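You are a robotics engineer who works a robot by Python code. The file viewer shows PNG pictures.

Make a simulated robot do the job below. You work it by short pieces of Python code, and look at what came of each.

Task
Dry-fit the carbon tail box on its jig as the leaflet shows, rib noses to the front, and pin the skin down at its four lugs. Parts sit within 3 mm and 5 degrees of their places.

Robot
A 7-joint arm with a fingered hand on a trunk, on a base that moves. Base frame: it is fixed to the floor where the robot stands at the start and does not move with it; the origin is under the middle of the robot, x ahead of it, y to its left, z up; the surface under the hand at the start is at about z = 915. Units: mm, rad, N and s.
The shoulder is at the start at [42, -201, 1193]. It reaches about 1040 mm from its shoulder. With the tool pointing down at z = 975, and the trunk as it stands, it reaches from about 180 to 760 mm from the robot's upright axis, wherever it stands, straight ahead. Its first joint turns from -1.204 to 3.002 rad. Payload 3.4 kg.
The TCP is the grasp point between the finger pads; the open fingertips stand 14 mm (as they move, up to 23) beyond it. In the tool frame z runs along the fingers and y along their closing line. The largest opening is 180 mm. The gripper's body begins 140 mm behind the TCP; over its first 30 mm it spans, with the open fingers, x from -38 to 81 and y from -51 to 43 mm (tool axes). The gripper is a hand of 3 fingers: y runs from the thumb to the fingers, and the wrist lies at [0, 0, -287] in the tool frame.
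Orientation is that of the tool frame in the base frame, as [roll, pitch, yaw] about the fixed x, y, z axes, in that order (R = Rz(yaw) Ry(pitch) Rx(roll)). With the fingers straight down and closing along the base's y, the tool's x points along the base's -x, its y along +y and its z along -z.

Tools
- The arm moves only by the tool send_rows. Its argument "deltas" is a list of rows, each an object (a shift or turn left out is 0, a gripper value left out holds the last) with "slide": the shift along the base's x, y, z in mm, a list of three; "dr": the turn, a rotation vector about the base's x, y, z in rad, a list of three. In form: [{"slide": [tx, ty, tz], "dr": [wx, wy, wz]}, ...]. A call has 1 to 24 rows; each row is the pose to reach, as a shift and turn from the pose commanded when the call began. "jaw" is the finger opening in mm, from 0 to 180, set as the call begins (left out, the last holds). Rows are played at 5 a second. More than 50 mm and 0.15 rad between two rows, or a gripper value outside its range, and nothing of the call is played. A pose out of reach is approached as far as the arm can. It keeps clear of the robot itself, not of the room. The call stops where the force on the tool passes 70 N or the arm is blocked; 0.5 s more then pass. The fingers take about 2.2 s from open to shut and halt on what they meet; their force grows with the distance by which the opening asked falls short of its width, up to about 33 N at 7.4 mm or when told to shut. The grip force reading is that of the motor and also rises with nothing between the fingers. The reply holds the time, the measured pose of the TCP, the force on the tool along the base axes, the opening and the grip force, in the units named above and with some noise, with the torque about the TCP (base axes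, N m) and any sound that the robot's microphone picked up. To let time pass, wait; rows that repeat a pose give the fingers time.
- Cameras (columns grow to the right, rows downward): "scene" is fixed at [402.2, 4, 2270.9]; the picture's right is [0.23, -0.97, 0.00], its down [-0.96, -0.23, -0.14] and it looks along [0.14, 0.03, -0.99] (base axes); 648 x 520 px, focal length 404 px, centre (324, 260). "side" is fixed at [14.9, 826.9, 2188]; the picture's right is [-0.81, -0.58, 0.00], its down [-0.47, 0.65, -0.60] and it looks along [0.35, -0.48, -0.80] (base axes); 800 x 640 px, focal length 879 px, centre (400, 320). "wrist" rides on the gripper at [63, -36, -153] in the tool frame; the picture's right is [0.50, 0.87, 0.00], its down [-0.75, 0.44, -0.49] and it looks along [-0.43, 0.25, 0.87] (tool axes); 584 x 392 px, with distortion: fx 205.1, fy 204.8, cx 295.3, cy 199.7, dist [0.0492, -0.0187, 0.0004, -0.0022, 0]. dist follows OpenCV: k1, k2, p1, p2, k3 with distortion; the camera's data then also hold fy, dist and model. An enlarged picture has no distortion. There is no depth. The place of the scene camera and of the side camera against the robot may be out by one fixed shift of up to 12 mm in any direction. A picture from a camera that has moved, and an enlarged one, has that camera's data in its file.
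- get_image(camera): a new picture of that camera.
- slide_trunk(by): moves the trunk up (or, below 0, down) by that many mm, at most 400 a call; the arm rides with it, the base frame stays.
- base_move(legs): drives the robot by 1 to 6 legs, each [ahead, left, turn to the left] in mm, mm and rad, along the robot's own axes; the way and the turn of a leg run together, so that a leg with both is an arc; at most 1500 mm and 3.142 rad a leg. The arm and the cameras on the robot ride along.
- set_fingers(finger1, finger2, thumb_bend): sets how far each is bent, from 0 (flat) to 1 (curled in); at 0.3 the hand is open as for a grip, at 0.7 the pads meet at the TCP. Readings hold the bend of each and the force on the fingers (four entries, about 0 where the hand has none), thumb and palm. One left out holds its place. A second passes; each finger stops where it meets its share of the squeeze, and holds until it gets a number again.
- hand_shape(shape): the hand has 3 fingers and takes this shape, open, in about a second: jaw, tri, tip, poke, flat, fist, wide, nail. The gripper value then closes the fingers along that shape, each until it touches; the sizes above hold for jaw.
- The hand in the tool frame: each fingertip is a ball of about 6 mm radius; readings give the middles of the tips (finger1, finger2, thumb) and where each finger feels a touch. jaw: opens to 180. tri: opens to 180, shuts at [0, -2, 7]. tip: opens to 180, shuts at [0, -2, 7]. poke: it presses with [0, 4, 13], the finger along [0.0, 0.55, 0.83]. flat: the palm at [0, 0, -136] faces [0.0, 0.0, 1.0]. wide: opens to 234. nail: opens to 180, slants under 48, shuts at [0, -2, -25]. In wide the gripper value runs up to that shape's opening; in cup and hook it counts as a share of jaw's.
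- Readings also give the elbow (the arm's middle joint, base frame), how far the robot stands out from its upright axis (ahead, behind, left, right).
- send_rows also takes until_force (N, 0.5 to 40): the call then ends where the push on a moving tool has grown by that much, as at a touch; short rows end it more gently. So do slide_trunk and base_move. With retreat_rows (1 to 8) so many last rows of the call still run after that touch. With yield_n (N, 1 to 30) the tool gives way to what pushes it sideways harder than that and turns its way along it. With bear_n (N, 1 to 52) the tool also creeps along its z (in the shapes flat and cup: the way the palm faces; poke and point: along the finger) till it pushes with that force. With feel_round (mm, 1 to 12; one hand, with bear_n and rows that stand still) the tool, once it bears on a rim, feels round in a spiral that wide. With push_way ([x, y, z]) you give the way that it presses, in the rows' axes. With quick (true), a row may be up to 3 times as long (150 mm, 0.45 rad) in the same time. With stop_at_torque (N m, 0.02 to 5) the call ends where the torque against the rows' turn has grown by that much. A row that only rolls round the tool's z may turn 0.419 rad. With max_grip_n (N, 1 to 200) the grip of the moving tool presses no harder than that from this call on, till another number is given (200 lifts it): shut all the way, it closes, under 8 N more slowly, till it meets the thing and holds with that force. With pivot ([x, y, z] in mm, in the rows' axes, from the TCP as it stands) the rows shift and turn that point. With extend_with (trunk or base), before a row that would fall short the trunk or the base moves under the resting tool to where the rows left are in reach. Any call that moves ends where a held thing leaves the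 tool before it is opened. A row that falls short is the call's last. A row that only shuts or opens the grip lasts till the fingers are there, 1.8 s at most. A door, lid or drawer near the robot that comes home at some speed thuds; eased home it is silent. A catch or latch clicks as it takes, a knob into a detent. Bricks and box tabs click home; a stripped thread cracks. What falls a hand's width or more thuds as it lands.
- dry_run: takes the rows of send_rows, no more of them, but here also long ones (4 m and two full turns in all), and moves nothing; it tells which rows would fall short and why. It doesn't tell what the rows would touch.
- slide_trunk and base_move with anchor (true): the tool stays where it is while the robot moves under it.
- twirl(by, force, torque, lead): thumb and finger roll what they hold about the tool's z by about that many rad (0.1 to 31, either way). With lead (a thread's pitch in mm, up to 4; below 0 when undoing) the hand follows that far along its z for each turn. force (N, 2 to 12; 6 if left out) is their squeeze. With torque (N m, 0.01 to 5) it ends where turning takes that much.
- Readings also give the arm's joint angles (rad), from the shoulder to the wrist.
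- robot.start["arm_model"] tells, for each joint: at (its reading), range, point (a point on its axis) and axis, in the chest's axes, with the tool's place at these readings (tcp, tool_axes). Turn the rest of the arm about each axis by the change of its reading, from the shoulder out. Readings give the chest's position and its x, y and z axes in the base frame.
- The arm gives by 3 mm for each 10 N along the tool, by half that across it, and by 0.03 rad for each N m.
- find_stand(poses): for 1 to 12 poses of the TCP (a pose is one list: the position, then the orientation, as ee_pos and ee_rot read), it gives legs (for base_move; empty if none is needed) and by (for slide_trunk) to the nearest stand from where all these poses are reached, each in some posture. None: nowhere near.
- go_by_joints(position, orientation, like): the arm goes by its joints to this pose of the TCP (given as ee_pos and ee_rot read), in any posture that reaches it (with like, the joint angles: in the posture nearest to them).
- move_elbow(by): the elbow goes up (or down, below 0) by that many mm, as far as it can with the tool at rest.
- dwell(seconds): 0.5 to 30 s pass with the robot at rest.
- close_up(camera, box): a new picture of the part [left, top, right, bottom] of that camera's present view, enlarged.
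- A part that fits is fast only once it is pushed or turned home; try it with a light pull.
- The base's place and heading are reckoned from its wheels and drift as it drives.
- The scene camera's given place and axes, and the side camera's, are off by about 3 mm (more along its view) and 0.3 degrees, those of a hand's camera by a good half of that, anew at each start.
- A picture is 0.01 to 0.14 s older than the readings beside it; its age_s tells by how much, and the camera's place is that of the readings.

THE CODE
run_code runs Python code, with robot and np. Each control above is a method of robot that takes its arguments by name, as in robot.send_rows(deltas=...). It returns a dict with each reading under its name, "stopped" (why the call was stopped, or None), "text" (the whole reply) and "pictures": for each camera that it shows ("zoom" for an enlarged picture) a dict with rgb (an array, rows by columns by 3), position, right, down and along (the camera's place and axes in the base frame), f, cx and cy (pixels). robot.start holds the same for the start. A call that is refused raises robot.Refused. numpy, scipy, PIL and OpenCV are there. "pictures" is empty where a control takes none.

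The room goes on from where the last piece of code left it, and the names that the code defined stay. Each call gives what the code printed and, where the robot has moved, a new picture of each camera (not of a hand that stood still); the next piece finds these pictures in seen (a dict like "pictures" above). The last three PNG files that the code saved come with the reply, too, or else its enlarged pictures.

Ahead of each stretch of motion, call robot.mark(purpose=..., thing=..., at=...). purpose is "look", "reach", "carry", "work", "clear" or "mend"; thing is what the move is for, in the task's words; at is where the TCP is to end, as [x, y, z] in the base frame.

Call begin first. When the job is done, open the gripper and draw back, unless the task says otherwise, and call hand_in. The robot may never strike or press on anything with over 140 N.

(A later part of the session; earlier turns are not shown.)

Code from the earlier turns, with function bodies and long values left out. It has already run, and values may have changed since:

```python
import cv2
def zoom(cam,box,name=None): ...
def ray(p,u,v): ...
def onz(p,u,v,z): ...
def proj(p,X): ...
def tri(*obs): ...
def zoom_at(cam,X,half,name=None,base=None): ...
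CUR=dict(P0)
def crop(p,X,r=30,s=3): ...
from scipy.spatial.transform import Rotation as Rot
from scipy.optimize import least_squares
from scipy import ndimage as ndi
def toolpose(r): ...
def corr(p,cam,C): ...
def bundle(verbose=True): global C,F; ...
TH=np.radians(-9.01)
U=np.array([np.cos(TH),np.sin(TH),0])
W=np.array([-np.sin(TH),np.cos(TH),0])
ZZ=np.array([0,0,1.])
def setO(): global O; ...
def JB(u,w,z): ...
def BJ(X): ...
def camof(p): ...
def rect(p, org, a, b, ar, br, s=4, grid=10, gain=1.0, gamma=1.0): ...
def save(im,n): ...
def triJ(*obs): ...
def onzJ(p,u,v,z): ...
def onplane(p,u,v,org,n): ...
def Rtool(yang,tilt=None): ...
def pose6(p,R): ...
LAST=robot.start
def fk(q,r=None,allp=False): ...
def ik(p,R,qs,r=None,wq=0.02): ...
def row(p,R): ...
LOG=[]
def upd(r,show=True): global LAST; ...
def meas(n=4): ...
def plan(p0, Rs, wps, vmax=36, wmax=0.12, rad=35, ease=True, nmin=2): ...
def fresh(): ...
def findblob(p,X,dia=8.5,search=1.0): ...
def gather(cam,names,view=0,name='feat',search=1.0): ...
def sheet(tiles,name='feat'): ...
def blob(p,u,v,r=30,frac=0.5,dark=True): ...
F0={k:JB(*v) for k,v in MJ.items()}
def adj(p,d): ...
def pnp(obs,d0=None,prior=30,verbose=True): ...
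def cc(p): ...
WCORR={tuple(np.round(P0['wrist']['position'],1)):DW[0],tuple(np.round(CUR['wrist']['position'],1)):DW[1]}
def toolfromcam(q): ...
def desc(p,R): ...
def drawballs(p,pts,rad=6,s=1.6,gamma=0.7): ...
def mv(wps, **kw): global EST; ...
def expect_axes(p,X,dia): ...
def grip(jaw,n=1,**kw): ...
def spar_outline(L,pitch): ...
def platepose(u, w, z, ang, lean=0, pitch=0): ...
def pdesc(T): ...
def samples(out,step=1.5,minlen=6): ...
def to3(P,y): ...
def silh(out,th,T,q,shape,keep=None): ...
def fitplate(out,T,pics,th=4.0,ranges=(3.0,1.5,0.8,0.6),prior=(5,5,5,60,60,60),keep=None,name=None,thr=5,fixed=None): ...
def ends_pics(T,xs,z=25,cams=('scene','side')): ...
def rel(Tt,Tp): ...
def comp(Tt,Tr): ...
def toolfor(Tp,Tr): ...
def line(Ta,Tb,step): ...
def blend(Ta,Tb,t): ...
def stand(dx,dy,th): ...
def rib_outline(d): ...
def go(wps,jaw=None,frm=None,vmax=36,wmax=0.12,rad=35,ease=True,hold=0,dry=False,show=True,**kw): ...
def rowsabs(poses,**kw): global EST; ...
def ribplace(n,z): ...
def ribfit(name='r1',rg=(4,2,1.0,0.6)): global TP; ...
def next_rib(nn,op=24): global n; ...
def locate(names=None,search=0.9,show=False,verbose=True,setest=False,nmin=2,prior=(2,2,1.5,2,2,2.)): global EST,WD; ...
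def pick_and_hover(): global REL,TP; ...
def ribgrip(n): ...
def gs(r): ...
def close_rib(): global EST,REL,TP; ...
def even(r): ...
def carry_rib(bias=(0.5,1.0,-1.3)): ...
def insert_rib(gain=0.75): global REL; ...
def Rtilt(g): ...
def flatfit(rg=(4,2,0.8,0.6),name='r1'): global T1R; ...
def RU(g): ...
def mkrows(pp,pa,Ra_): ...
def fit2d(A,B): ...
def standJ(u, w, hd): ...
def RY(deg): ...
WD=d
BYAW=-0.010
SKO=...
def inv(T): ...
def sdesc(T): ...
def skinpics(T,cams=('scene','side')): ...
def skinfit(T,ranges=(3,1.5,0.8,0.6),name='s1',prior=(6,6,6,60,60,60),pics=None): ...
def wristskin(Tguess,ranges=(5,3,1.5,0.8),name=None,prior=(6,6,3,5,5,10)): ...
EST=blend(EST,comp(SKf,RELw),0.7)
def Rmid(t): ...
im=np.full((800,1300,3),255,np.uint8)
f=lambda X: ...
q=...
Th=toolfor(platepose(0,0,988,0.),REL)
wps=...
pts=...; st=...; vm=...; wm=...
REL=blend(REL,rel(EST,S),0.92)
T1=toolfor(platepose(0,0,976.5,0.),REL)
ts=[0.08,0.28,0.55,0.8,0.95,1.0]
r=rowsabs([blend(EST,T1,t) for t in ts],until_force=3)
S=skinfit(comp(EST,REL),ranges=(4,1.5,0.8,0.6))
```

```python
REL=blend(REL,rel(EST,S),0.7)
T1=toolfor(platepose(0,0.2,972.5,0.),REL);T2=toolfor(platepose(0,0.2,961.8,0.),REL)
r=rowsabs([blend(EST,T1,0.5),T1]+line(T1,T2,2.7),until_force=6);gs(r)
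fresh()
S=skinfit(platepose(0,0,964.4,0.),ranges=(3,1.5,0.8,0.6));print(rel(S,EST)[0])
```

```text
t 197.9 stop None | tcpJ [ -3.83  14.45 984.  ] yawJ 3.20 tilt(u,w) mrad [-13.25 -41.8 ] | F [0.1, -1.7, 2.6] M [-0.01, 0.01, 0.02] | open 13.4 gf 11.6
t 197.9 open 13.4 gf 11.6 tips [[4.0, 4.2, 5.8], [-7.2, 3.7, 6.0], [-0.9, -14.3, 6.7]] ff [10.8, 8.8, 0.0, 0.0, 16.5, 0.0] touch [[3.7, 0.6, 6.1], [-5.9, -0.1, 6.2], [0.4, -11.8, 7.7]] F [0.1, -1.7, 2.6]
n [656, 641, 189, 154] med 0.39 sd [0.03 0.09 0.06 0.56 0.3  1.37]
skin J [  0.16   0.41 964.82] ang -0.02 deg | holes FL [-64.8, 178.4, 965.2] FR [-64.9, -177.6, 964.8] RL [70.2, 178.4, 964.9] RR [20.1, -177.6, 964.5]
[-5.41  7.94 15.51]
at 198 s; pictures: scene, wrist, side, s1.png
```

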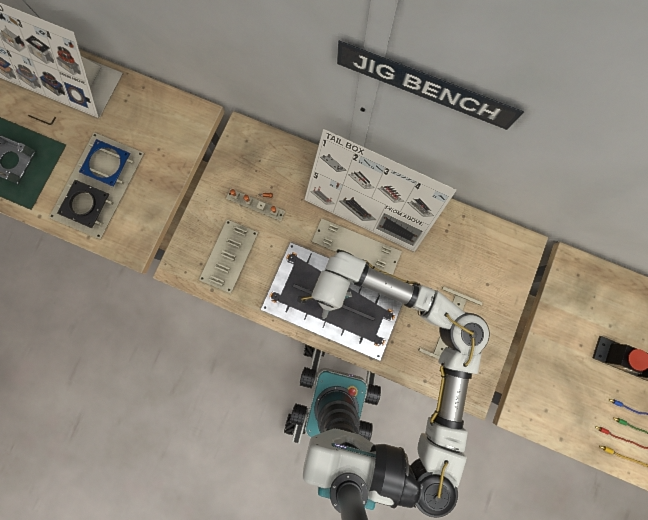

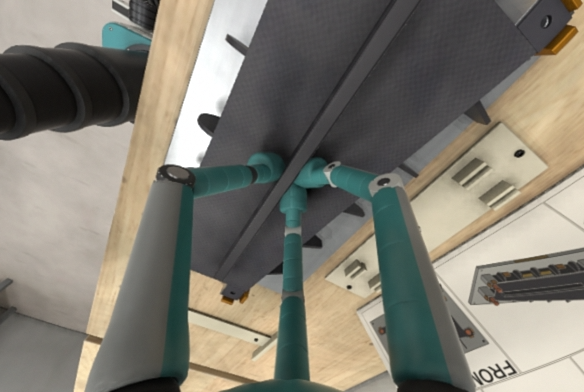

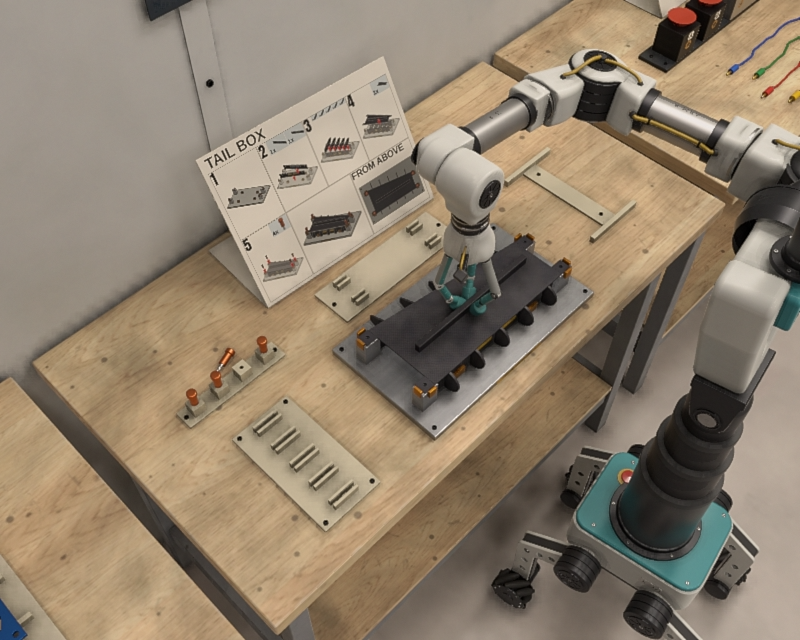

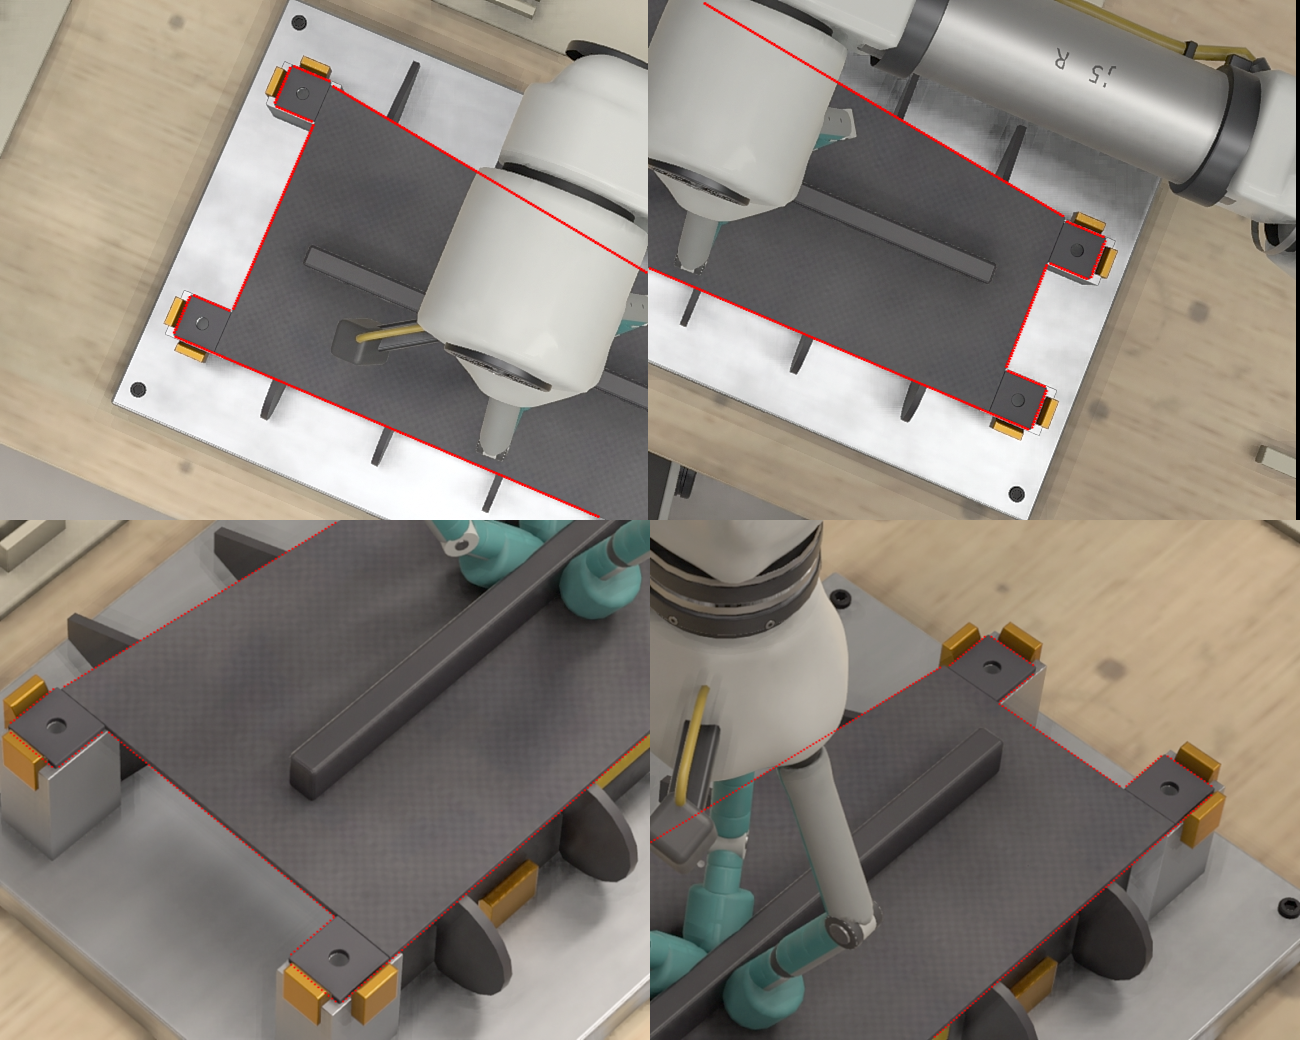

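```python
Xp=JB(225,370,915)
ps=zoom_at('scene',Xp,54,'a');pd=zoom_at('side',Xp,66,'b')
im1=rect(ps,JB(0,0,907),W,U,(490,270),(290,165),s=5,grid=10,gamma=0.8)
im2=rect(pd,JB(0,0,907),W,U,(490,270),(290,165),s=5,grid=10,gamma=0.8)
save(np.vstack([im1,im2]),'c')
print(BJ(cc(ps)['position']),BJ(cc(pd)['position']))
```

```text
[ -67.07   12.62 2268.57] [-580.82  761.67 2184.2 ]
at 198 s; pictures: a.png, b.png, c.png
```

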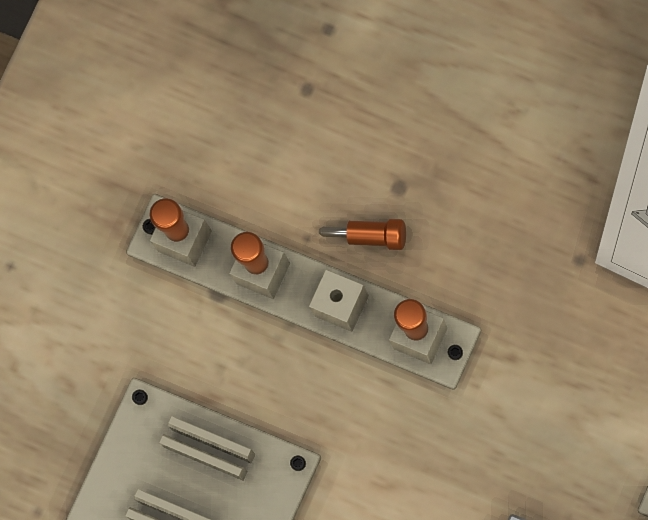

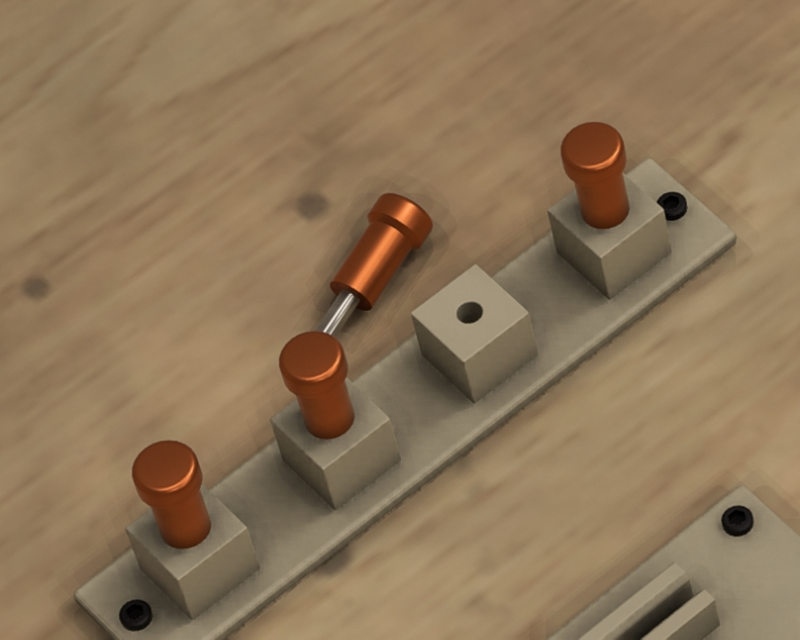

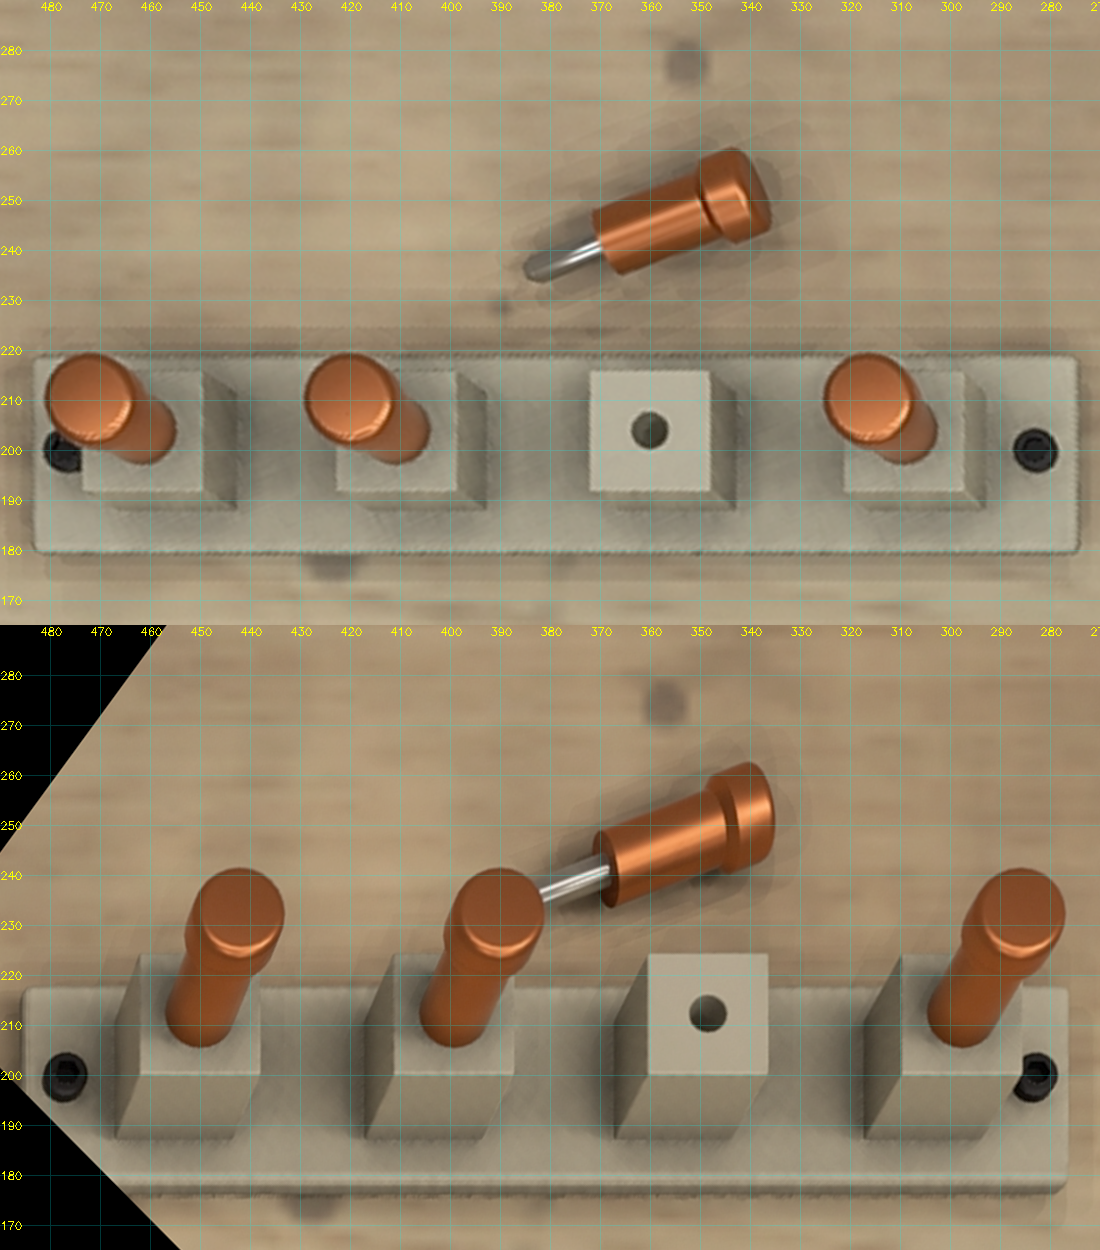

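```python
PD=np.array([6.8,8.7,22.0,32.0])  # body r, head r, body length, total length
def pinframe(a):
    a=a/np.linalg.norm(a);e=np.cross(a,[0.31,0.83,0.46]);e/=np.linalg.norm(e);return np.c_[e,np.cross(a,e),a]
def pinpts(K,D):
    # K rows: kind, t, phi -> local points
    k,t,ph=K.T;r=np.where(k==0,D[0],np.where(k==1,D[1],D[1]-1.2))
    s=np.where(k==0,t*D[2],np.where(k==1,D[2]+0.6+t*(D[3]-D[2]-1.8),D[3]))
    return np.c_[r*np.cos(ph),r*np.sin(ph),s]
def pinsil(T,q,shape,D):
    p,R=T;pr=lambda X:proj(q,X@R.T+p);ph=np.linspace(0,2*np.pi,72,endpoint=False)
    ring=lambda k,t:np.c_[np.full(72,k),np.full(72,t),ph]
    mask=np.zeros((shape[0]*2,shape[1]*2),np.uint8);f=lambda a:np.round(np.clip((a+.5)*2-.5,-2e4,2e4)*16).astype(np.int32)
    hull=[]
    for rs in ([ring(0,0),ring(0,1)],[ring(1,0),ring(1,1),ring(2,0)]):
        h=cv2.convexHull(f(pr(pinpts(np.vstack(rs),D))));cv2.fillPoly(mask,[h],1,8,4)
    c=R.T@(q['position']-p);az=np.arctan2(c[1],c[0]);dist=np.hypot(c[0],c[1])
    Ks=[ring(0,0),ring(1,0),ring(1,1),ring(2,0)];Ts=[k+[0,0,0.02] for k in Ks]
    for k,n_ in ((0,20),(1,8)):
        for sg in (1,-1):
            K=np.c_[np.full(n_,k),(np.arange(n_)+.5)/n_,np.full(n_,az+sg*np.arccos(min(D[k]/dist,1)))];Ks.append(K);Ts.append(K+[0,0.02,0])
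    K=np.vstack(Ks);uv=pr(pinpts(K,D));t=pr(pinpts(np.vstack(Ts),D))-uv;t/=np.linalg.norm(t,axis=1)[:,None]+1e-9;n_=np.c_[t[:,1],-t[:,0]]
    def ins(uv):
        ij=np.round((uv+.5)*2-.5).astype(int);ok=(ij[:,0]>=0)&(ij[:,0]<mask.shape[1])&(ij[:,1]>=0)&(ij[:,1]<mask.shape[0])
        r=np.ones(len(uv),bool);r[ok]=mask[ij[ok,1],ij[ok,0]]>0;return r
    KK=[];NN=[]
    for sg in (1,-1):
        m=~ins(uv+sg*n_*0.9)&~ins(uv+sg*n_*3)&ins(uv-sg*n_*1.2);KK.append(K[m]);NN.append(sg*n_[m])
    return np.vstack(KK),np.vstack(NN)
def pinfit(T,pics,ranges=(2.5,1.2,0.7),prior=(3,3,3,100,100),free=False,name=None,D=None,quiet=False):
    D0=PD.copy() if D is None else D
    qs=[cc(p) for p in pics];fs=[];teal=[]
    for p in pics:
        a=cv2.GaussianBlur(p['rgb'].astype(np.float32),(0,0),0.8);fs.append((a[...,0]-a[...,1])/(a.sum(2)+25))
        teal.append((a[...,1]-a[...,0]>6).astype(np.float32))
    def TT(x): return (T[0]+T[1]@x[:3]+T[1][:,2]*25-T[1]@Rot.from_rotvec(np.r_[x[3:5],0]*1e-3).apply([0,0,25]),T[1]@Rot.from_rotvec(np.r_[x[3:5],0]*1e-3).as_matrix()),D0+x[5:]
    x=np.zeros(9);pri=np.r_[prior,[2]*4 if free else [1e-3]*4]
    rm=lambda g,S:cv2.remap(g,S[...,0].astype(np.float32),S[...,1].astype(np.float32),cv2.INTER_LINEAR,borderMode=cv2.BORDER_REPLICATE)
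    for rg in ranges:
        Tc,D=TT(x);M=[]
        for p,q,g,tl in zip(pics,qs,fs,teal):
            K,N=pinsil(Tc,q,g.shape,D)
            if len(K)==0: M.append((K,N,N,1));continue
            X=pinpts(K,D)@Tc[1].T+Tc[0];uv=proj(q,X);px=p['f']/((Tc[0]-q['position'])@q['along'])
            r=max(rg*px,2.5);ts=np.arange(-r-1,r+1.01,0.25);prof=rm(g,uv[:,None]+ts[None,:,None]*N[:,None])
            d=-ndi.gaussian_filter1d(prof,3,axis=1,order=1)*4;i=np.argmax(d[:,4:-4],1)+4;ar=np.arange(len(i))
            e=uv+ts[i][:,None]*N;fin=rm(g,(e-3*N)[:,None])[:,0];fout=rm(g,(e+3*N)[:,None])[:,0]
            ok=(d[ar,i]>0.012)&(i>4)&(i<len(ts)-5)&(fin>0.13)&(fout<0.13)&(rm(tl,(e+3*N)[:,None])[:,0]<0.3)
            M.append((K[ok],N[ok],e[ok],max(0.15*px,0.6)))
        def res(x):
            Tc,D=TT(x);r=[((proj(q,pinpts(K,D)@Tc[1].T+Tc[0])-e)*N).sum(1)/sg for q,(K,N,e,sg) in zip(qs,M) if len(K)]
            return np.r_[np.concatenate(r) if r else [],3*x/pri]
        s=least_squares(res,x,loss='cauchy',f_scale=1.0 if rg<2 else 3.0,x_scale=pri);x=s.x
    Tc,D=TT(x);sd=3*np.sqrt(np.diag(np.linalg.inv(s.jac.T@s.jac)));a=Tc[1][:,2]
    if not quiet: print('pin shoulder',BJ(Tc[0]),'tip',BJ(Tc[0]-16*a),'axis(u,w,z)',np.round([a@U,a@W,a[2]],3).tolist(),'n',[len(m[0]) for m in M],'med %.2f'%np.median(np.abs(s.fun)),'sd',sd[:5],D if free else '')
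    if name:
        ims=[]
        for p,q,m in zip(pics,qs,M):
            im=(255*(p['rgb']/255.)**0.7).astype(np.uint8).copy();K,N=pinsil(Tc,q,im.shape,D)
            for u,v in (proj(q,pinpts(K,D)@Tc[1].T+Tc[0]) if len(K) else []): cv2.circle(im,(int(u*8),int(v*8)),5,(0,80,255),-1,cv2.LINE_AA,3)
            for u,v in (m[2] if len(m[0]) else []): cv2.circle(im,(int(u*8),int(v*8)),5,(0,255,0),-1,cv2.LINE_AA,3)
            u,v=proj(q,Tc[0]-16*a)[0];cv2.drawMarker(im,(int(round(u)),int(round(v))),(255,0,255),0,7,1)
            ims.append(cv2.resize(im,(int(im.shape[1]*480/im.shape[0]),480),interpolation=cv2.INTER_AREA))
        save(np.hstack(ims),name)
    return Tc
for w_ in (305,405,455):
    T_=(JB(200,w_,926.9),pinframe(ZZ));pinfit(T_,[zoom_at('scene',T_[0],54),zoom_at('side',T_[0],66)],free=True,name='a')
dL=JB(252.5,337,909)-JB(241,369.5,906.3)
PL=pinfit((JB(241,369.5,906.3),pinframe(dL)),[ps,pd],free=True,name='b')
```

```text
pin shoulder [200.05 305.03 927.03] tip [200.11 305.04 911.03] axis(u,w,z) [-0.003, -0.001, 1.0] n [137, 147] med 0.12 sd [0.14 0.08 0.37 5.24 9.55] [ 6.63  8.59 23.18 31.92]
pin shoulder [200.04 405.04 927.09] tip [200.06 405.06 911.09] axis(u,w,z) [-0.001, -0.002, 1.0] n [138, 146] med 0.37 sd [ 0.14  0.07  0.43  5.18 11.25] [ 6.65  8.58 23.08 31.86]
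pin shoulder [200.01 455.02 927.08] tip [200.03 455.03 911.08] axis(u,w,z) [-0.001, -0.001, 1.0] n [141, 148] med 0.37 sd [ 0.15  0.07  0.42  4.91 10.52] [ 6.65  8.57 23.   31.87]
pin shoulder [241.72 368.64 906.2 ] tip [236.53 383.72 904.88] axis(u,w,z) [0.324, -0.942, 0.083] n [172, 153] med 0.39 sd [ 0.35  0.16  0.17 13.06 28.04] [ 6.65  8.64 23.36 31.62]
at 198 s; pictures: a.png, b.png
```

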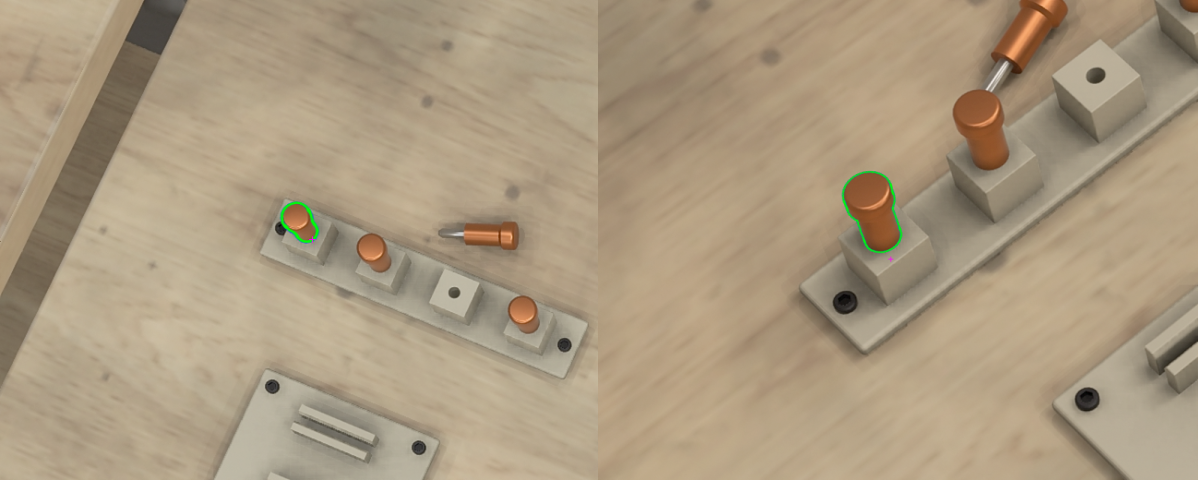

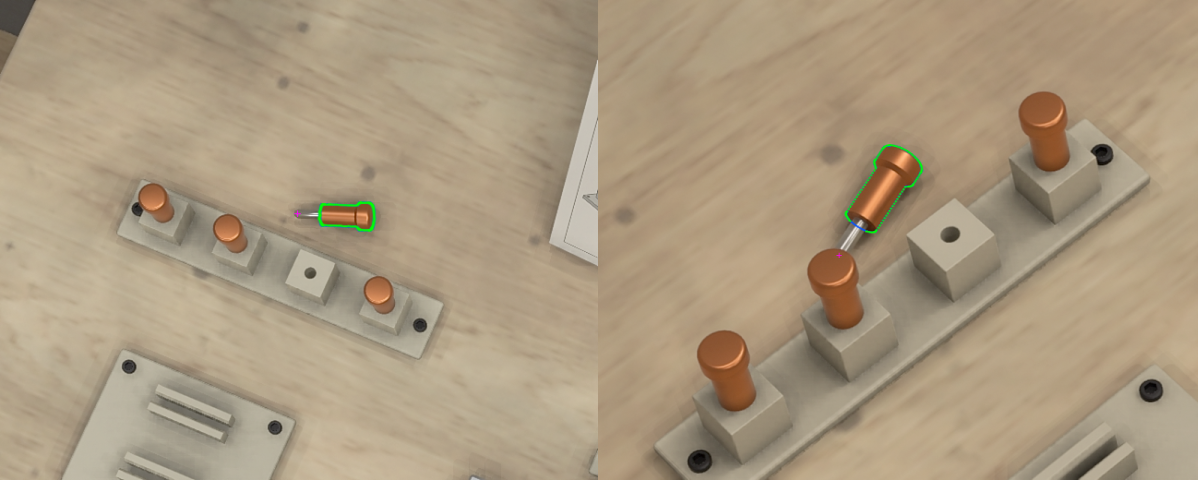

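```python
PD=np.array([6.65,8.6,23.2,31.85])
def Rlean(yaw,leanaz,tilt):
    # tool with yaw (deg, J), wrist leaning toward azimuth leanaz by tilt
    h=np.cos(np.radians(leanaz))*U+np.sin(np.radians(leanaz))*W
    return Rot.from_rotvec(np.cross(ZZ,h)*np.radians(tilt)).as_matrix()@RY(yaw)
qn=np.array([1.6,0.8,-1.45,1.7,-1.5,1.65,0.])
tg={'p305':(JB(200,305,960),RY(255)),'p455':(JB(200,455,960),RY(255)),'p455up':(JB(200,455,1030),RY(255)),
 'FR':(JB(-65,-178,1000),RY(255)),'RR':(JB(20,-178,1000),RY(255)),'FL':(JB(-65,178,1000),RY(255)),'RL':(JB(70,178,1000),RY(255)),
 'lie':(JB(250,343,915),Rlean(297,297,35)),'FLt300':(JB(-65,178,1000),Rlean(120,300,40)),'FLt320':(JB(-65,178,1000),Rlean(140,320,40)),'RLt270':(JB(70,178,1000),Rlean(90,270,40)),'RRt':(JB(20,-178,1000),Rlean(270,90,40))}
bx,by,bh=LAST['robot x, y, heading'];print('base J',BJ(np.array([bx,by,0])),np.degrees(bh-TH))
for st in [(-428,180,9),(-428,230,9),(-428,274,9)]:
    r=standJ(*st);print(st,'shoulder',BJ(fk(qn,r,True)[1]))
    for k,T_ in tg.items():
        q0_=qn.copy()
        if k[:3] in('FLt','RLt'): q0_[6]=2.3
        q,e=ik(*T_,q0_,r);P=fk(q,r,True);print('   ',k,q.round(2),round(e,1),'elbow',BJ(P[3]).round())
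D_=[(b,np.hypot(t[0],t[1]),t[2]) for r in LOG if 'bend' in r and max(r['finger forces'])<0.5 for b,t in zip(r['bend'],r['fingertips'])]
D_=np.array(D_)
for b in np.unique(D_[:,0]):
    m=D_[:,0]==b;print(b,m.sum(),D_[m,1].mean().round(1),D_[m,2].mean().round(1),end=' | ')
```

```text
base J [-413.97 -196.99    0.  ] 9.52566201561774
(-428, 180, 9) shoulder [-358.43  -13.83 1206.26]
    p305 [ 1.66  0.22 -1.51  1.03 -1.58  1.65 -0.34] 0.0 elbow [  27.   -6. 1220.]
    p455 [ 1.69 -0.28 -1.52  0.36 -1.58  1.63 -0.51] 0.0 elbow [ -24.  177. 1227.]
    p455up [ 1.79 -0.33 -1.5   0.23 -1.55  1.72 -0.58] 0.0 elbow [ -39.  195. 1264.]
    FR [ 1.69  1.75 -1.39  2.17 -1.44  1.78 -0.72] 0.0 elbow [-334. -399. 1210.]
    RR [ 1.66  1.55 -1.39  1.93 -1.49  1.77 -0.77] 0.0 elbow [-260. -387. 1214.]
    FL [ 1.71  0.65 -1.42  2.12 -1.42  1.7   0.33] 0.0 elbow [  -7. -170. 1235.]
    RL [ 1.69  0.64 -1.44  1.74 -1.5   1.73 -0.05] 0.0 elbow [  -4. -166. 1230.]
    lie [ 1.43  0.18 -1.28  0.53 -1.28  1.52 -1.58] 0.0 elbow [  21.    8. 1138.]
    FLt300 [ 1.35  1.09 -1.29  2.06 -1.08  1.28  2.09] 0.0 elbow [-110. -306. 1157.]
    FLt320 [ 1.34  0.92 -1.26  1.89 -1.04  1.53  1.82] 0.0 elbow [ -67. -258. 1140.]
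    RLt270 [ 1.38  1.1  -1.3   1.91 -1.22  1.1   2.43] 0.0 elbow [-113. -309. 1165.]
    RRt [ 2.17  1.09 -2.12  2.06 -1.75  2.01 -0.57] 0.0 elbow [-127. -310. 1296.]
(-428, 230, 9) shoulder [-358.43   36.17 1206.26]
    p305 [ 1.66  0.35 -1.5   1.15 -1.58  1.65 -0.35] 0.0 elbow [  25.   -5. 1218.]
    p455 [ 1.68 -0.07 -1.52  0.68 -1.58  1.64 -0.4 ] 0.0 elbow [   9.  154. 1225.]
    p455up [ 1.77 -0.1  -1.49  0.62 -1.54  1.72 -0.43] 0.0 elbow [   2.  163. 1262.]
    FR [ 1.7   1.83 -1.39  2.08 -1.47  1.79 -0.89] 0.0 elbow [-368. -350. 1208.]
    RR [ 1.66  1.62 -1.39  1.86 -1.51  1.78 -0.91] 0.0 elbow [-288. -343. 1213.]
    FL [ 1.7   0.81 -1.41  2.2  -1.41  1.72  0.25] 0.0 elbow [ -35. -173. 1231.]
    RL [ 1.68  0.77 -1.43  1.8  -1.49  1.74 -0.11] 0.0 elbow [ -27. -160. 1227.]
    lie [ 1.41  0.3  -1.27  0.65 -1.28  1.54 -1.58] 0.0 elbow [  20.   11. 1133.]
    FLt300 [ 1.37  1.23 -1.33  2.07 -1.01  1.31  1.95] 0.0 elbow [-151. -288. 1172.]
    FLt320 [ 1.34  1.05 -1.28  1.91 -1.    1.56  1.72] 0.0 elbow [ -99. -245. 1152.]
    RLt270 [ 1.39  1.22 -1.32  1.91 -1.14  1.11  2.3 ] 0.0 elbow [-148. -286. 1175.]
    RRt [ 2.26  1.22 -2.19  2.07 -1.84  2.01 -0.72] 0.0 elbow [-168. -291. 1284.]
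(-428, 274, 9) shoulder [-358.43   80.17 1206.26]
    p305 [ 1.65  0.45 -1.5   1.24 -1.58  1.66 -0.37] 0.0 elbow [  19.   -1. 1217.]
    p455 [ 1.67  0.07 -1.51  0.86 -1.58  1.64 -0.36] 0.0 elbow [  22.  147. 1223.]
    p455up [ 1.77  0.04 -1.48  0.81 -1.54  1.73 -0.38] 0.0 elbow [  17.  154. 1260.]
    FR [ 1.69  1.89 -1.39  2.   -1.49  1.79 -1.03] 0.0 elbow [-389. -305. 1207.]
    RR [ 1.66  1.67 -1.39  1.78 -1.53  1.78 -1.04] 0.0 elbow [-306. -302. 1212.]
    FL [ 1.69  0.95 -1.39  2.25 -1.4   1.73  0.15] 0.0 elbow [ -68. -174. 1226.]
    RL [ 1.68  0.88 -1.42  1.84 -1.49  1.74 -0.19] 0.0 elbow [ -50. -152. 1224.]
    lie [ 1.4   0.39 -1.26  0.72 -1.27  1.56 -1.6 ] 0.0 elbow [  15.   19. 1130.]
    FLt300 [ 1.4   1.35 -1.39  2.06 -0.96  1.34  1.83] 0.0 elbow [-188. -266. 1186.]
    FLt320 [ 1.36  1.16 -1.31  1.91 -0.97  1.59  1.62] 0.0 elbow [-130. -228. 1165.]
    RLt270 [ 1.4   1.32 -1.36  1.9  -1.07  1.13  2.17] 0.0 elbow [-179. -261. 1185.]
    RRt [ 2.37  1.33 -2.27  2.05 -1.93  2.01 -0.86] 0.0 elbow [-203. -268. 1268.]
0.46 1 59.1 8.3 | 0.47 1 58.4 6.9 | 0.51 3 48.2 7.5 | 0.55 3 41.3 6.9 | 0.57 6 36.1 7.2 | 0.6 4 28.8 7.4 | 0.62 12 24.0 6.9 | 0.63 3 25.0 8.0 | 0.64 10 18.7 6.9 | 0.65 41 17.6 7.3 | 0.66 6 14.6 7.3 | 0.7 1 6.2 5.0 | 0.71 3 4.3 6.2 | 0.73 1 12.0 5.0 | 0.75 1 16.4 2.3 |
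at 198 s; pictures: none, as the robot has not moved
```

```python
robot.mark(purpose='clear',thing='skin',at=[float(v) for v in EST[0]+[0,0,70]])
grip(32)
up=EST[0].copy();up[2]=1050
r=mv([(up,RY(358))],vmax=36)
before=toolpose(LAST);e0=EST
hd=LAST['robot x, y, heading'][2]+BYAW-TH
dw=445.;du=-6.
leg=[du*np.cos(hd)+dw*np.sin(hd),-du*np.sin(hd)+dw*np.cos(hd),0.]
robot.mark(purpose='reach',thing='pin',at=[float(v) for v in JB(200,455,960.5)])
r=robot.base_move(legs=[[float(v) for v in leg]]);upd(r)
after=toolpose(r);EST=(e0[0]+Rot.from_rotvec([0,0,BYAW]).apply(after[0]-before[0]),after[1]@before[1].T@e0[1])
print(desc(*EST),r['robot x, y, heading'])
fresh()
S=skinfit(platepose(0,0,964.4,0.),ranges=(3,1.5,0.8,0.6))
g,t=gather('wrist',[k for k in F0 if k not in('pFL','pFR','pRL','pRR')],0,search=1.5);sheet(t)
```

```text
t 200.1 stop None | tcpJ [ -3.96  14.02 984.4 ] yawJ 3.20 tilt(u,w) mrad [-13.25 -41.8 ] | F [-0.8, -0.6, -0.2] M [0.04, -0.06, 0.01] | open 33.0 gf 0.0
tips [[20.5, 11.7, 7.0], [-19.2, 10.5, 6.5], [-0.1, -23.1, 7.4]] ff [0.0, 0.0, 0.0, 0.0, 0.0, 0.0]
[]
t 201.3 stop None | tcpJ [  -4.99   14.77 1051.4 ] yawJ -1.35 tilt(u,w) mrad [-5.54  2.13] | F [0.2, -0.3, -0.6] M [0.03, -0.02, -0.01] | open 33.1 gf 0.0
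t 204.5 stop None | tcpJ [ -16.9   474.28 1050.9 ] yawJ -1.06 tilt(u,w) mrad [-9.55  2.18] | F [1.1, -1.0, 0.3] M [-0.01, 0.04, 0.03] | open 33.1 gf 0.1
J [ -12.52  467.93 1049.5 ] yaw -1.71 tilt [-4.    0.07] [86.8, 310.2, 0.014]
n [390, 756, 199, 98] med 0.39 sd [0.03 0.12 0.08 0.52 0.37 1.48]
skin J [  0.03   0.33 964.83] ang -0.02 deg | holes FL [-64.9, 178.3, 965.2] FR [-65.0, -177.7, 964.8] RL [70.1, 178.3, 964.9] RR [20.0, -177.7, 964.6]
at 205 s; pictures: scene, wrist, side, s1.png, feat.png
```

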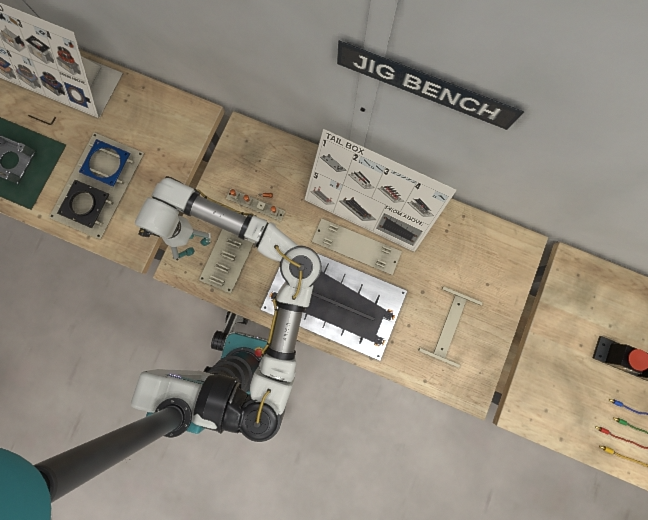

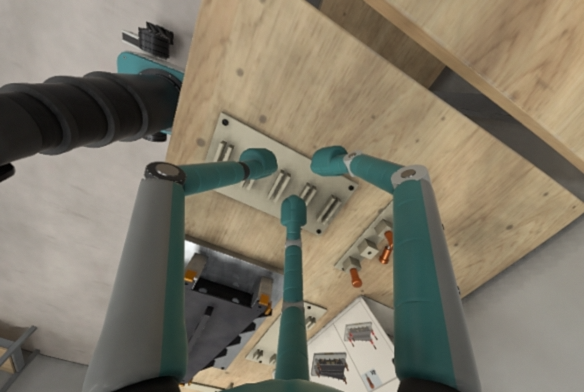

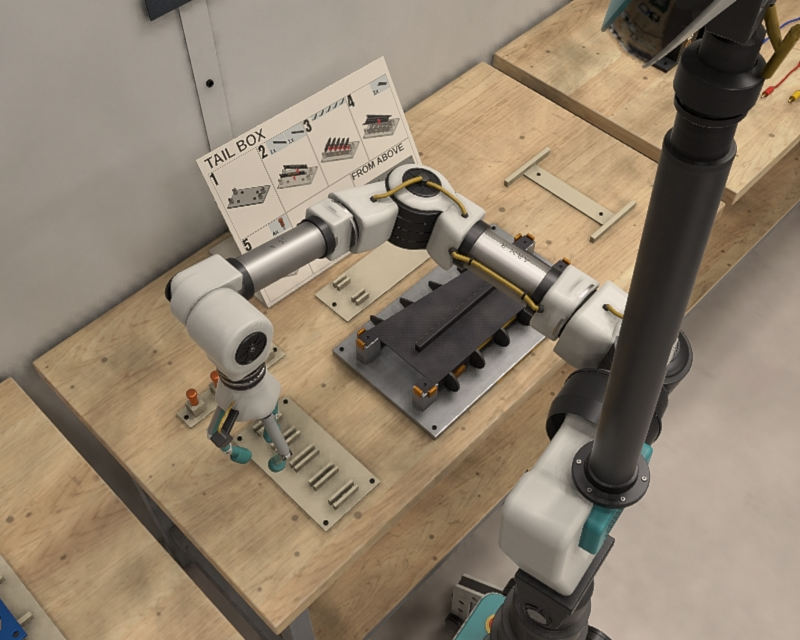

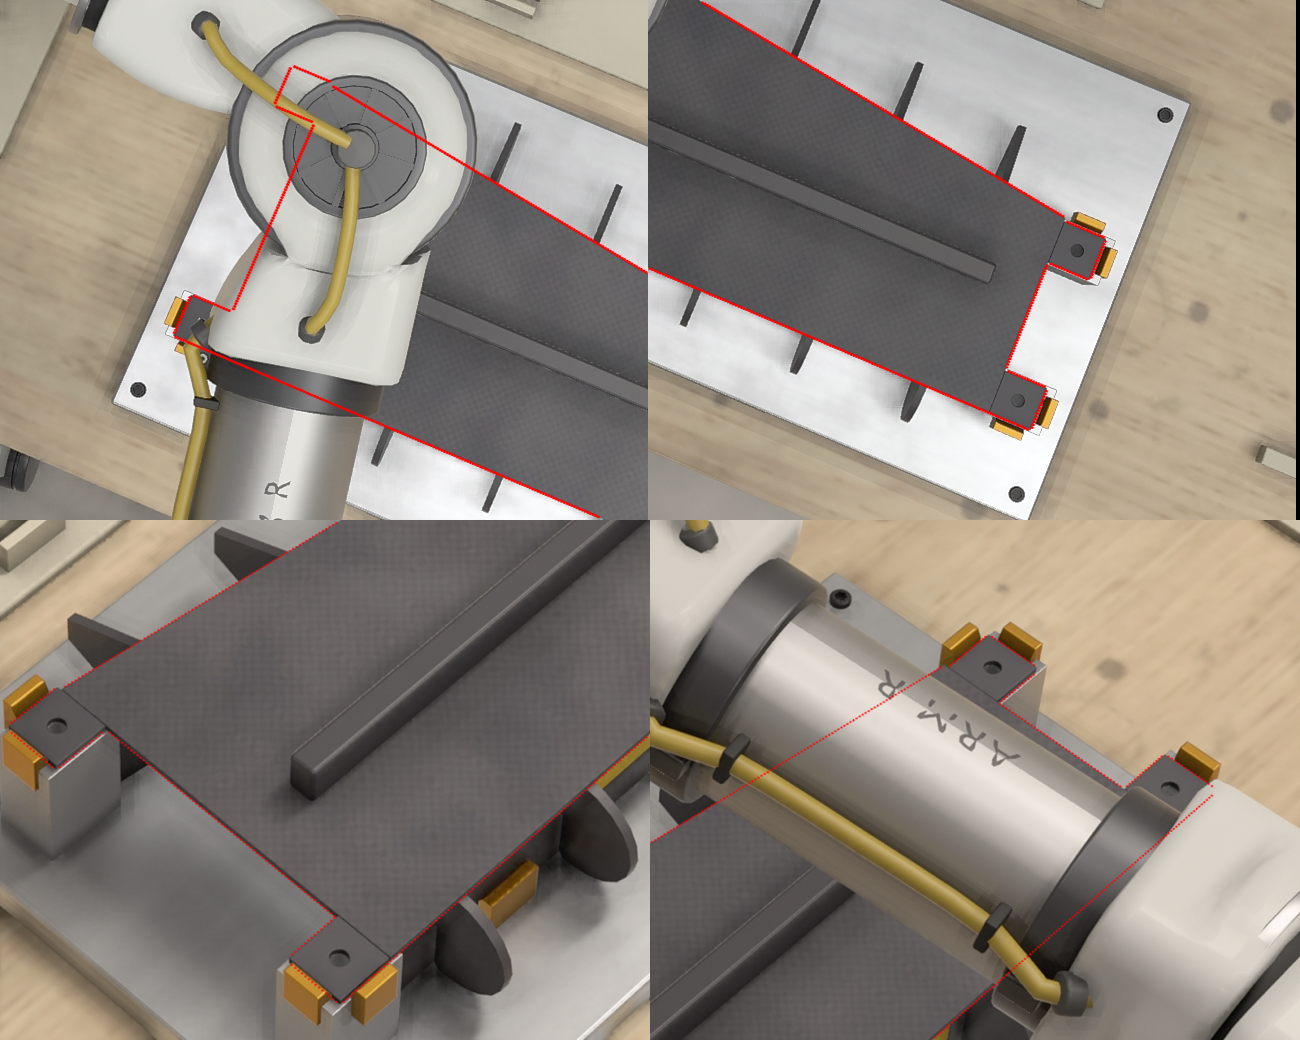

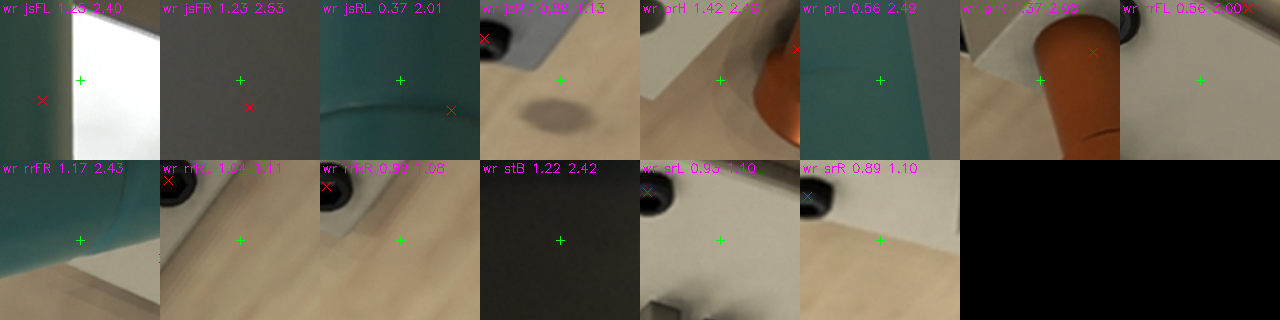

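```python
good=[g[k] for k in ('rrRL','rrRR','jsRR','srL','srR')]
for o in good:o[5]=3
WD=pnp(good,WD,prior=np.array([20,20,3,3,3,20]))
MK=[k for k in F0 if k not in('pFL','pFR','pRL','pRR')]
g,t=gather('wrist',['rrRL','rrRR','rrFL','jsRR','srL','srR','prH'],0,search=0.9);sheet(t)
good=list(g.values())
for o in good:o[5]=1.2
d=pnp(good,WD,prior=np.array([10,10,3,3,3,20]));WD=d
WCORR[tuple(np.round(CUR['wrist']['position'],1))]=d
T=toolfromcam(cc(CUR['wrist']));print(desc(*T),'|',desc(*EST),'|',desc(*toolpose(LAST)))
```

```text
d [  9.81 -12.96   0.51  -1.09   2.06 -13.03] sd [1.5  0.92 1.87 2.28 2.91 2.24] 
  res {'rrRL': (0.1, 0.1), 'rrRR': (0.0, -0.3), 'jsRR': (-0.1, -0.0), 'srL': (0.1, 0.3), 'srR': (-0.1, 0.3)}
d [  9.78 -12.82   0.11  -1.62   1.36 -13.34] sd [0.81 0.27 0.55 0.81 2.26 0.67] 
  res {'rrRL': (-0.1, 0.1), 'rrRR': (-0.2, -0.1), 'rrFL': (0.1, -0.1), 'jsRR': (0.1, -0.1), 'srL': (0.1, 0.3), 'srR': (0.0, 0.1), 'prH': (-0.0, -0.1)}
J [  -9.6   464.02 1050.32] yaw -1.95 tilt [-9.61  1.41] | J [ -12.52  467.93 1049.5 ] yaw -1.71 tilt [-4.    0.07] | J [ -16.9   474.28 1050.9 ] yaw -1.06 tilt [-9.55  2.18]
at 205 s; pictures: feat.png
```

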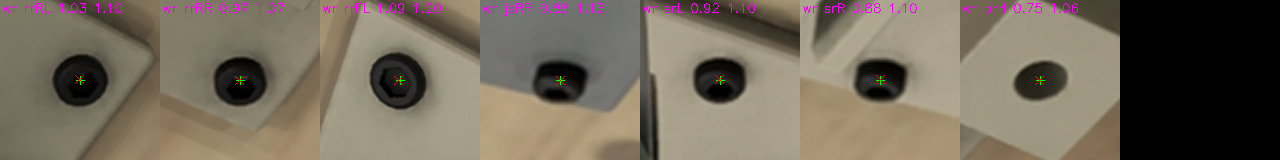

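```python
BYAW=-0.0135;EST=T
WREF=CUR['wrist']['position'].copy()
def fresh():
    global WD,WREF
    for c in('scene','side','wrist'): CUR[c]=robot.get_image(camera=c)['pictures'][c]
    p=CUR['wrist']['position'];WD=WD.copy();WD[:3]+=np.cross([0,0,BYAW],p-WREF);WREF=p.copy()
def pin_in_tool(Pguess,ranges=(5,2.5,1.2,0.7),prior=(5,5,1.5,6,6),name=None):
    P=pinfit(Pguess,[zoom_at('wrist',Pguess[0]+Pguess[1][:,2]*18,48)],ranges=ranges,prior=prior,name=name)
    Tc=toolfromcam(cc(CUR['wrist']));R_=rel(Tc,P);print('  in tool: shoulder',R_[0],'axis',R_[1][:,2].round(3));return R_
PG=33.6
def reach_pin(w_,wps0=()):
    global EST,PS
    PS=(JB(200,w_,926.95),pinframe(ZZ));Tg=(PS[0]+[0,0,PG],RY(255))
    robot.mark(purpose='reach',thing='pin',at=[float(v) for v in Tg[0]])
    r=mv(list(wps0)+[(Tg[0]+[0,0,62],Tg[1]),(Tg[0]+[0,0,16],None)],rad=40,vmax=40,wmax=0.135,jaw=31)
    fresh();return Tg,pin_in_tool(PS,name='a')
Tg,RP=reach_pin(455)
```

```text
t 208.4 stop None | tcpJ [192.05 467.41 977.6 ] yawJ -104.25 tilt(u,w) mrad [-4.21  3.74] | F [-0.3, -0.6, -0.9] M [-0.03, -0.02, 0.01] | open 30.9 gf 0.0
pin shoulder [205.43 456.58 930.06] tip [205.4  456.56 914.06] axis(u,w,z) [0.001, 0.001, 1.0] n [103] med 0.24 sd [0.43 0.2  1.07 6.21 6.92] 
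  in tool: shoulder [ 1.24 -2.08 46.19] axis [-0.  0. -1.]
at 208 s; pictures: scene, wrist, side, a.png
```

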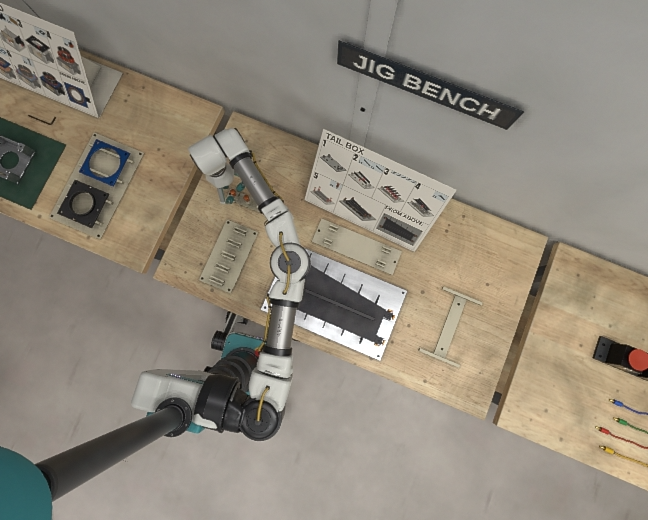

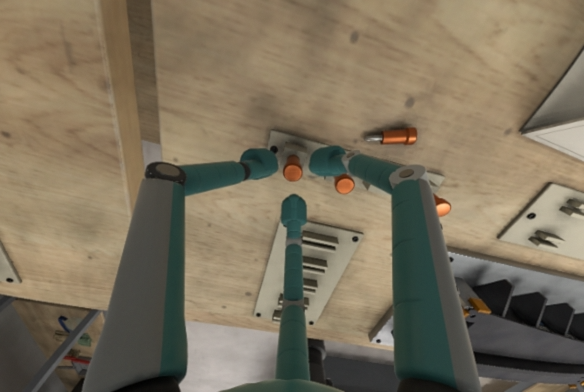

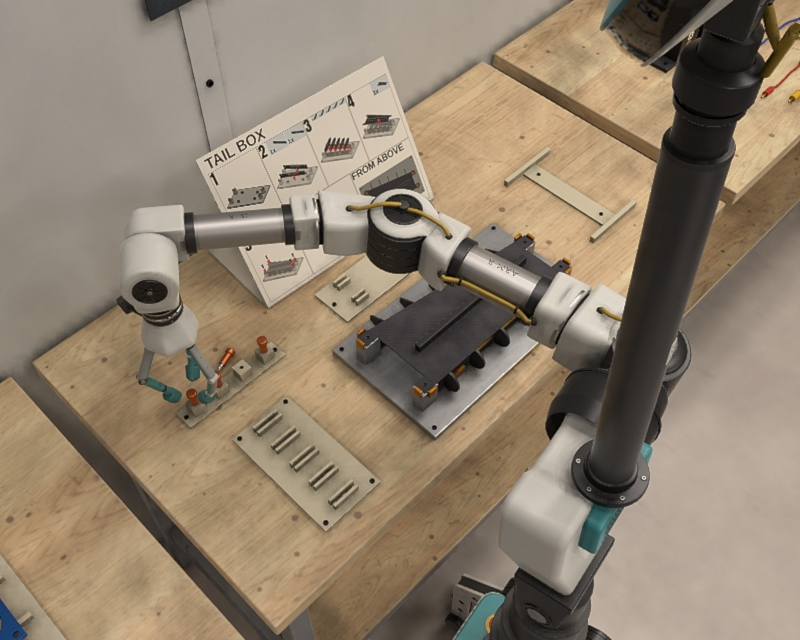

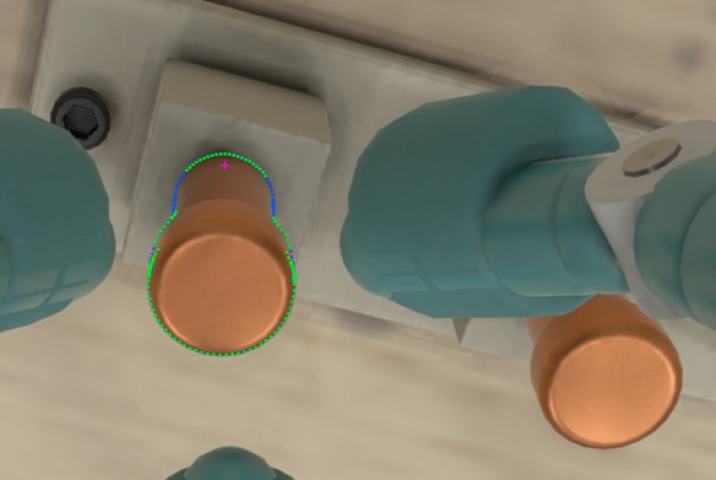

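```python
T=locate(MK,show=True,prior=(4,4,1.5,2,2,2.))
RP=pin_in_tool(PS,prior=(5,5,0.1,2,2))
```

```text
d [  3.16 -17.04  -0.35  -1.7    0.13 -13.13] sd [0.37 0.5  0.54 1.41 1.35 0.89] 
  res {'prL': (-1.2, 0.6), 'rrFL': (-0.1, -0.1), 'rrFR': (0.0, -0.3), 'rrRR': (1.4, -0.4), 'srL': (-0.1, 0.4)}
est   J [200.   455.   976.55] yaw -105.00 tilt [0. 0.]
read  J [192.05 467.41 977.6 ] yaw -104.25 tilt [-4.21  3.74]
pnp   J [198.97 454.   975.72] yaw -104.98 tilt [-5.04 -1.41]
pin shoulder [199.71 455.33 926.96] tip [199.93 455.29 910.97] axis(u,w,z) [-0.014, 0.002, 1.0] n [104] med 0.49 sd [0.11 0.1  0.12 3.86 7.3 ] 
  in tool: shoulder [ 0.59 -1.6  48.75] axis [-0.02  0.   -1.  ]
at 208 s; pictures: feat.png
```

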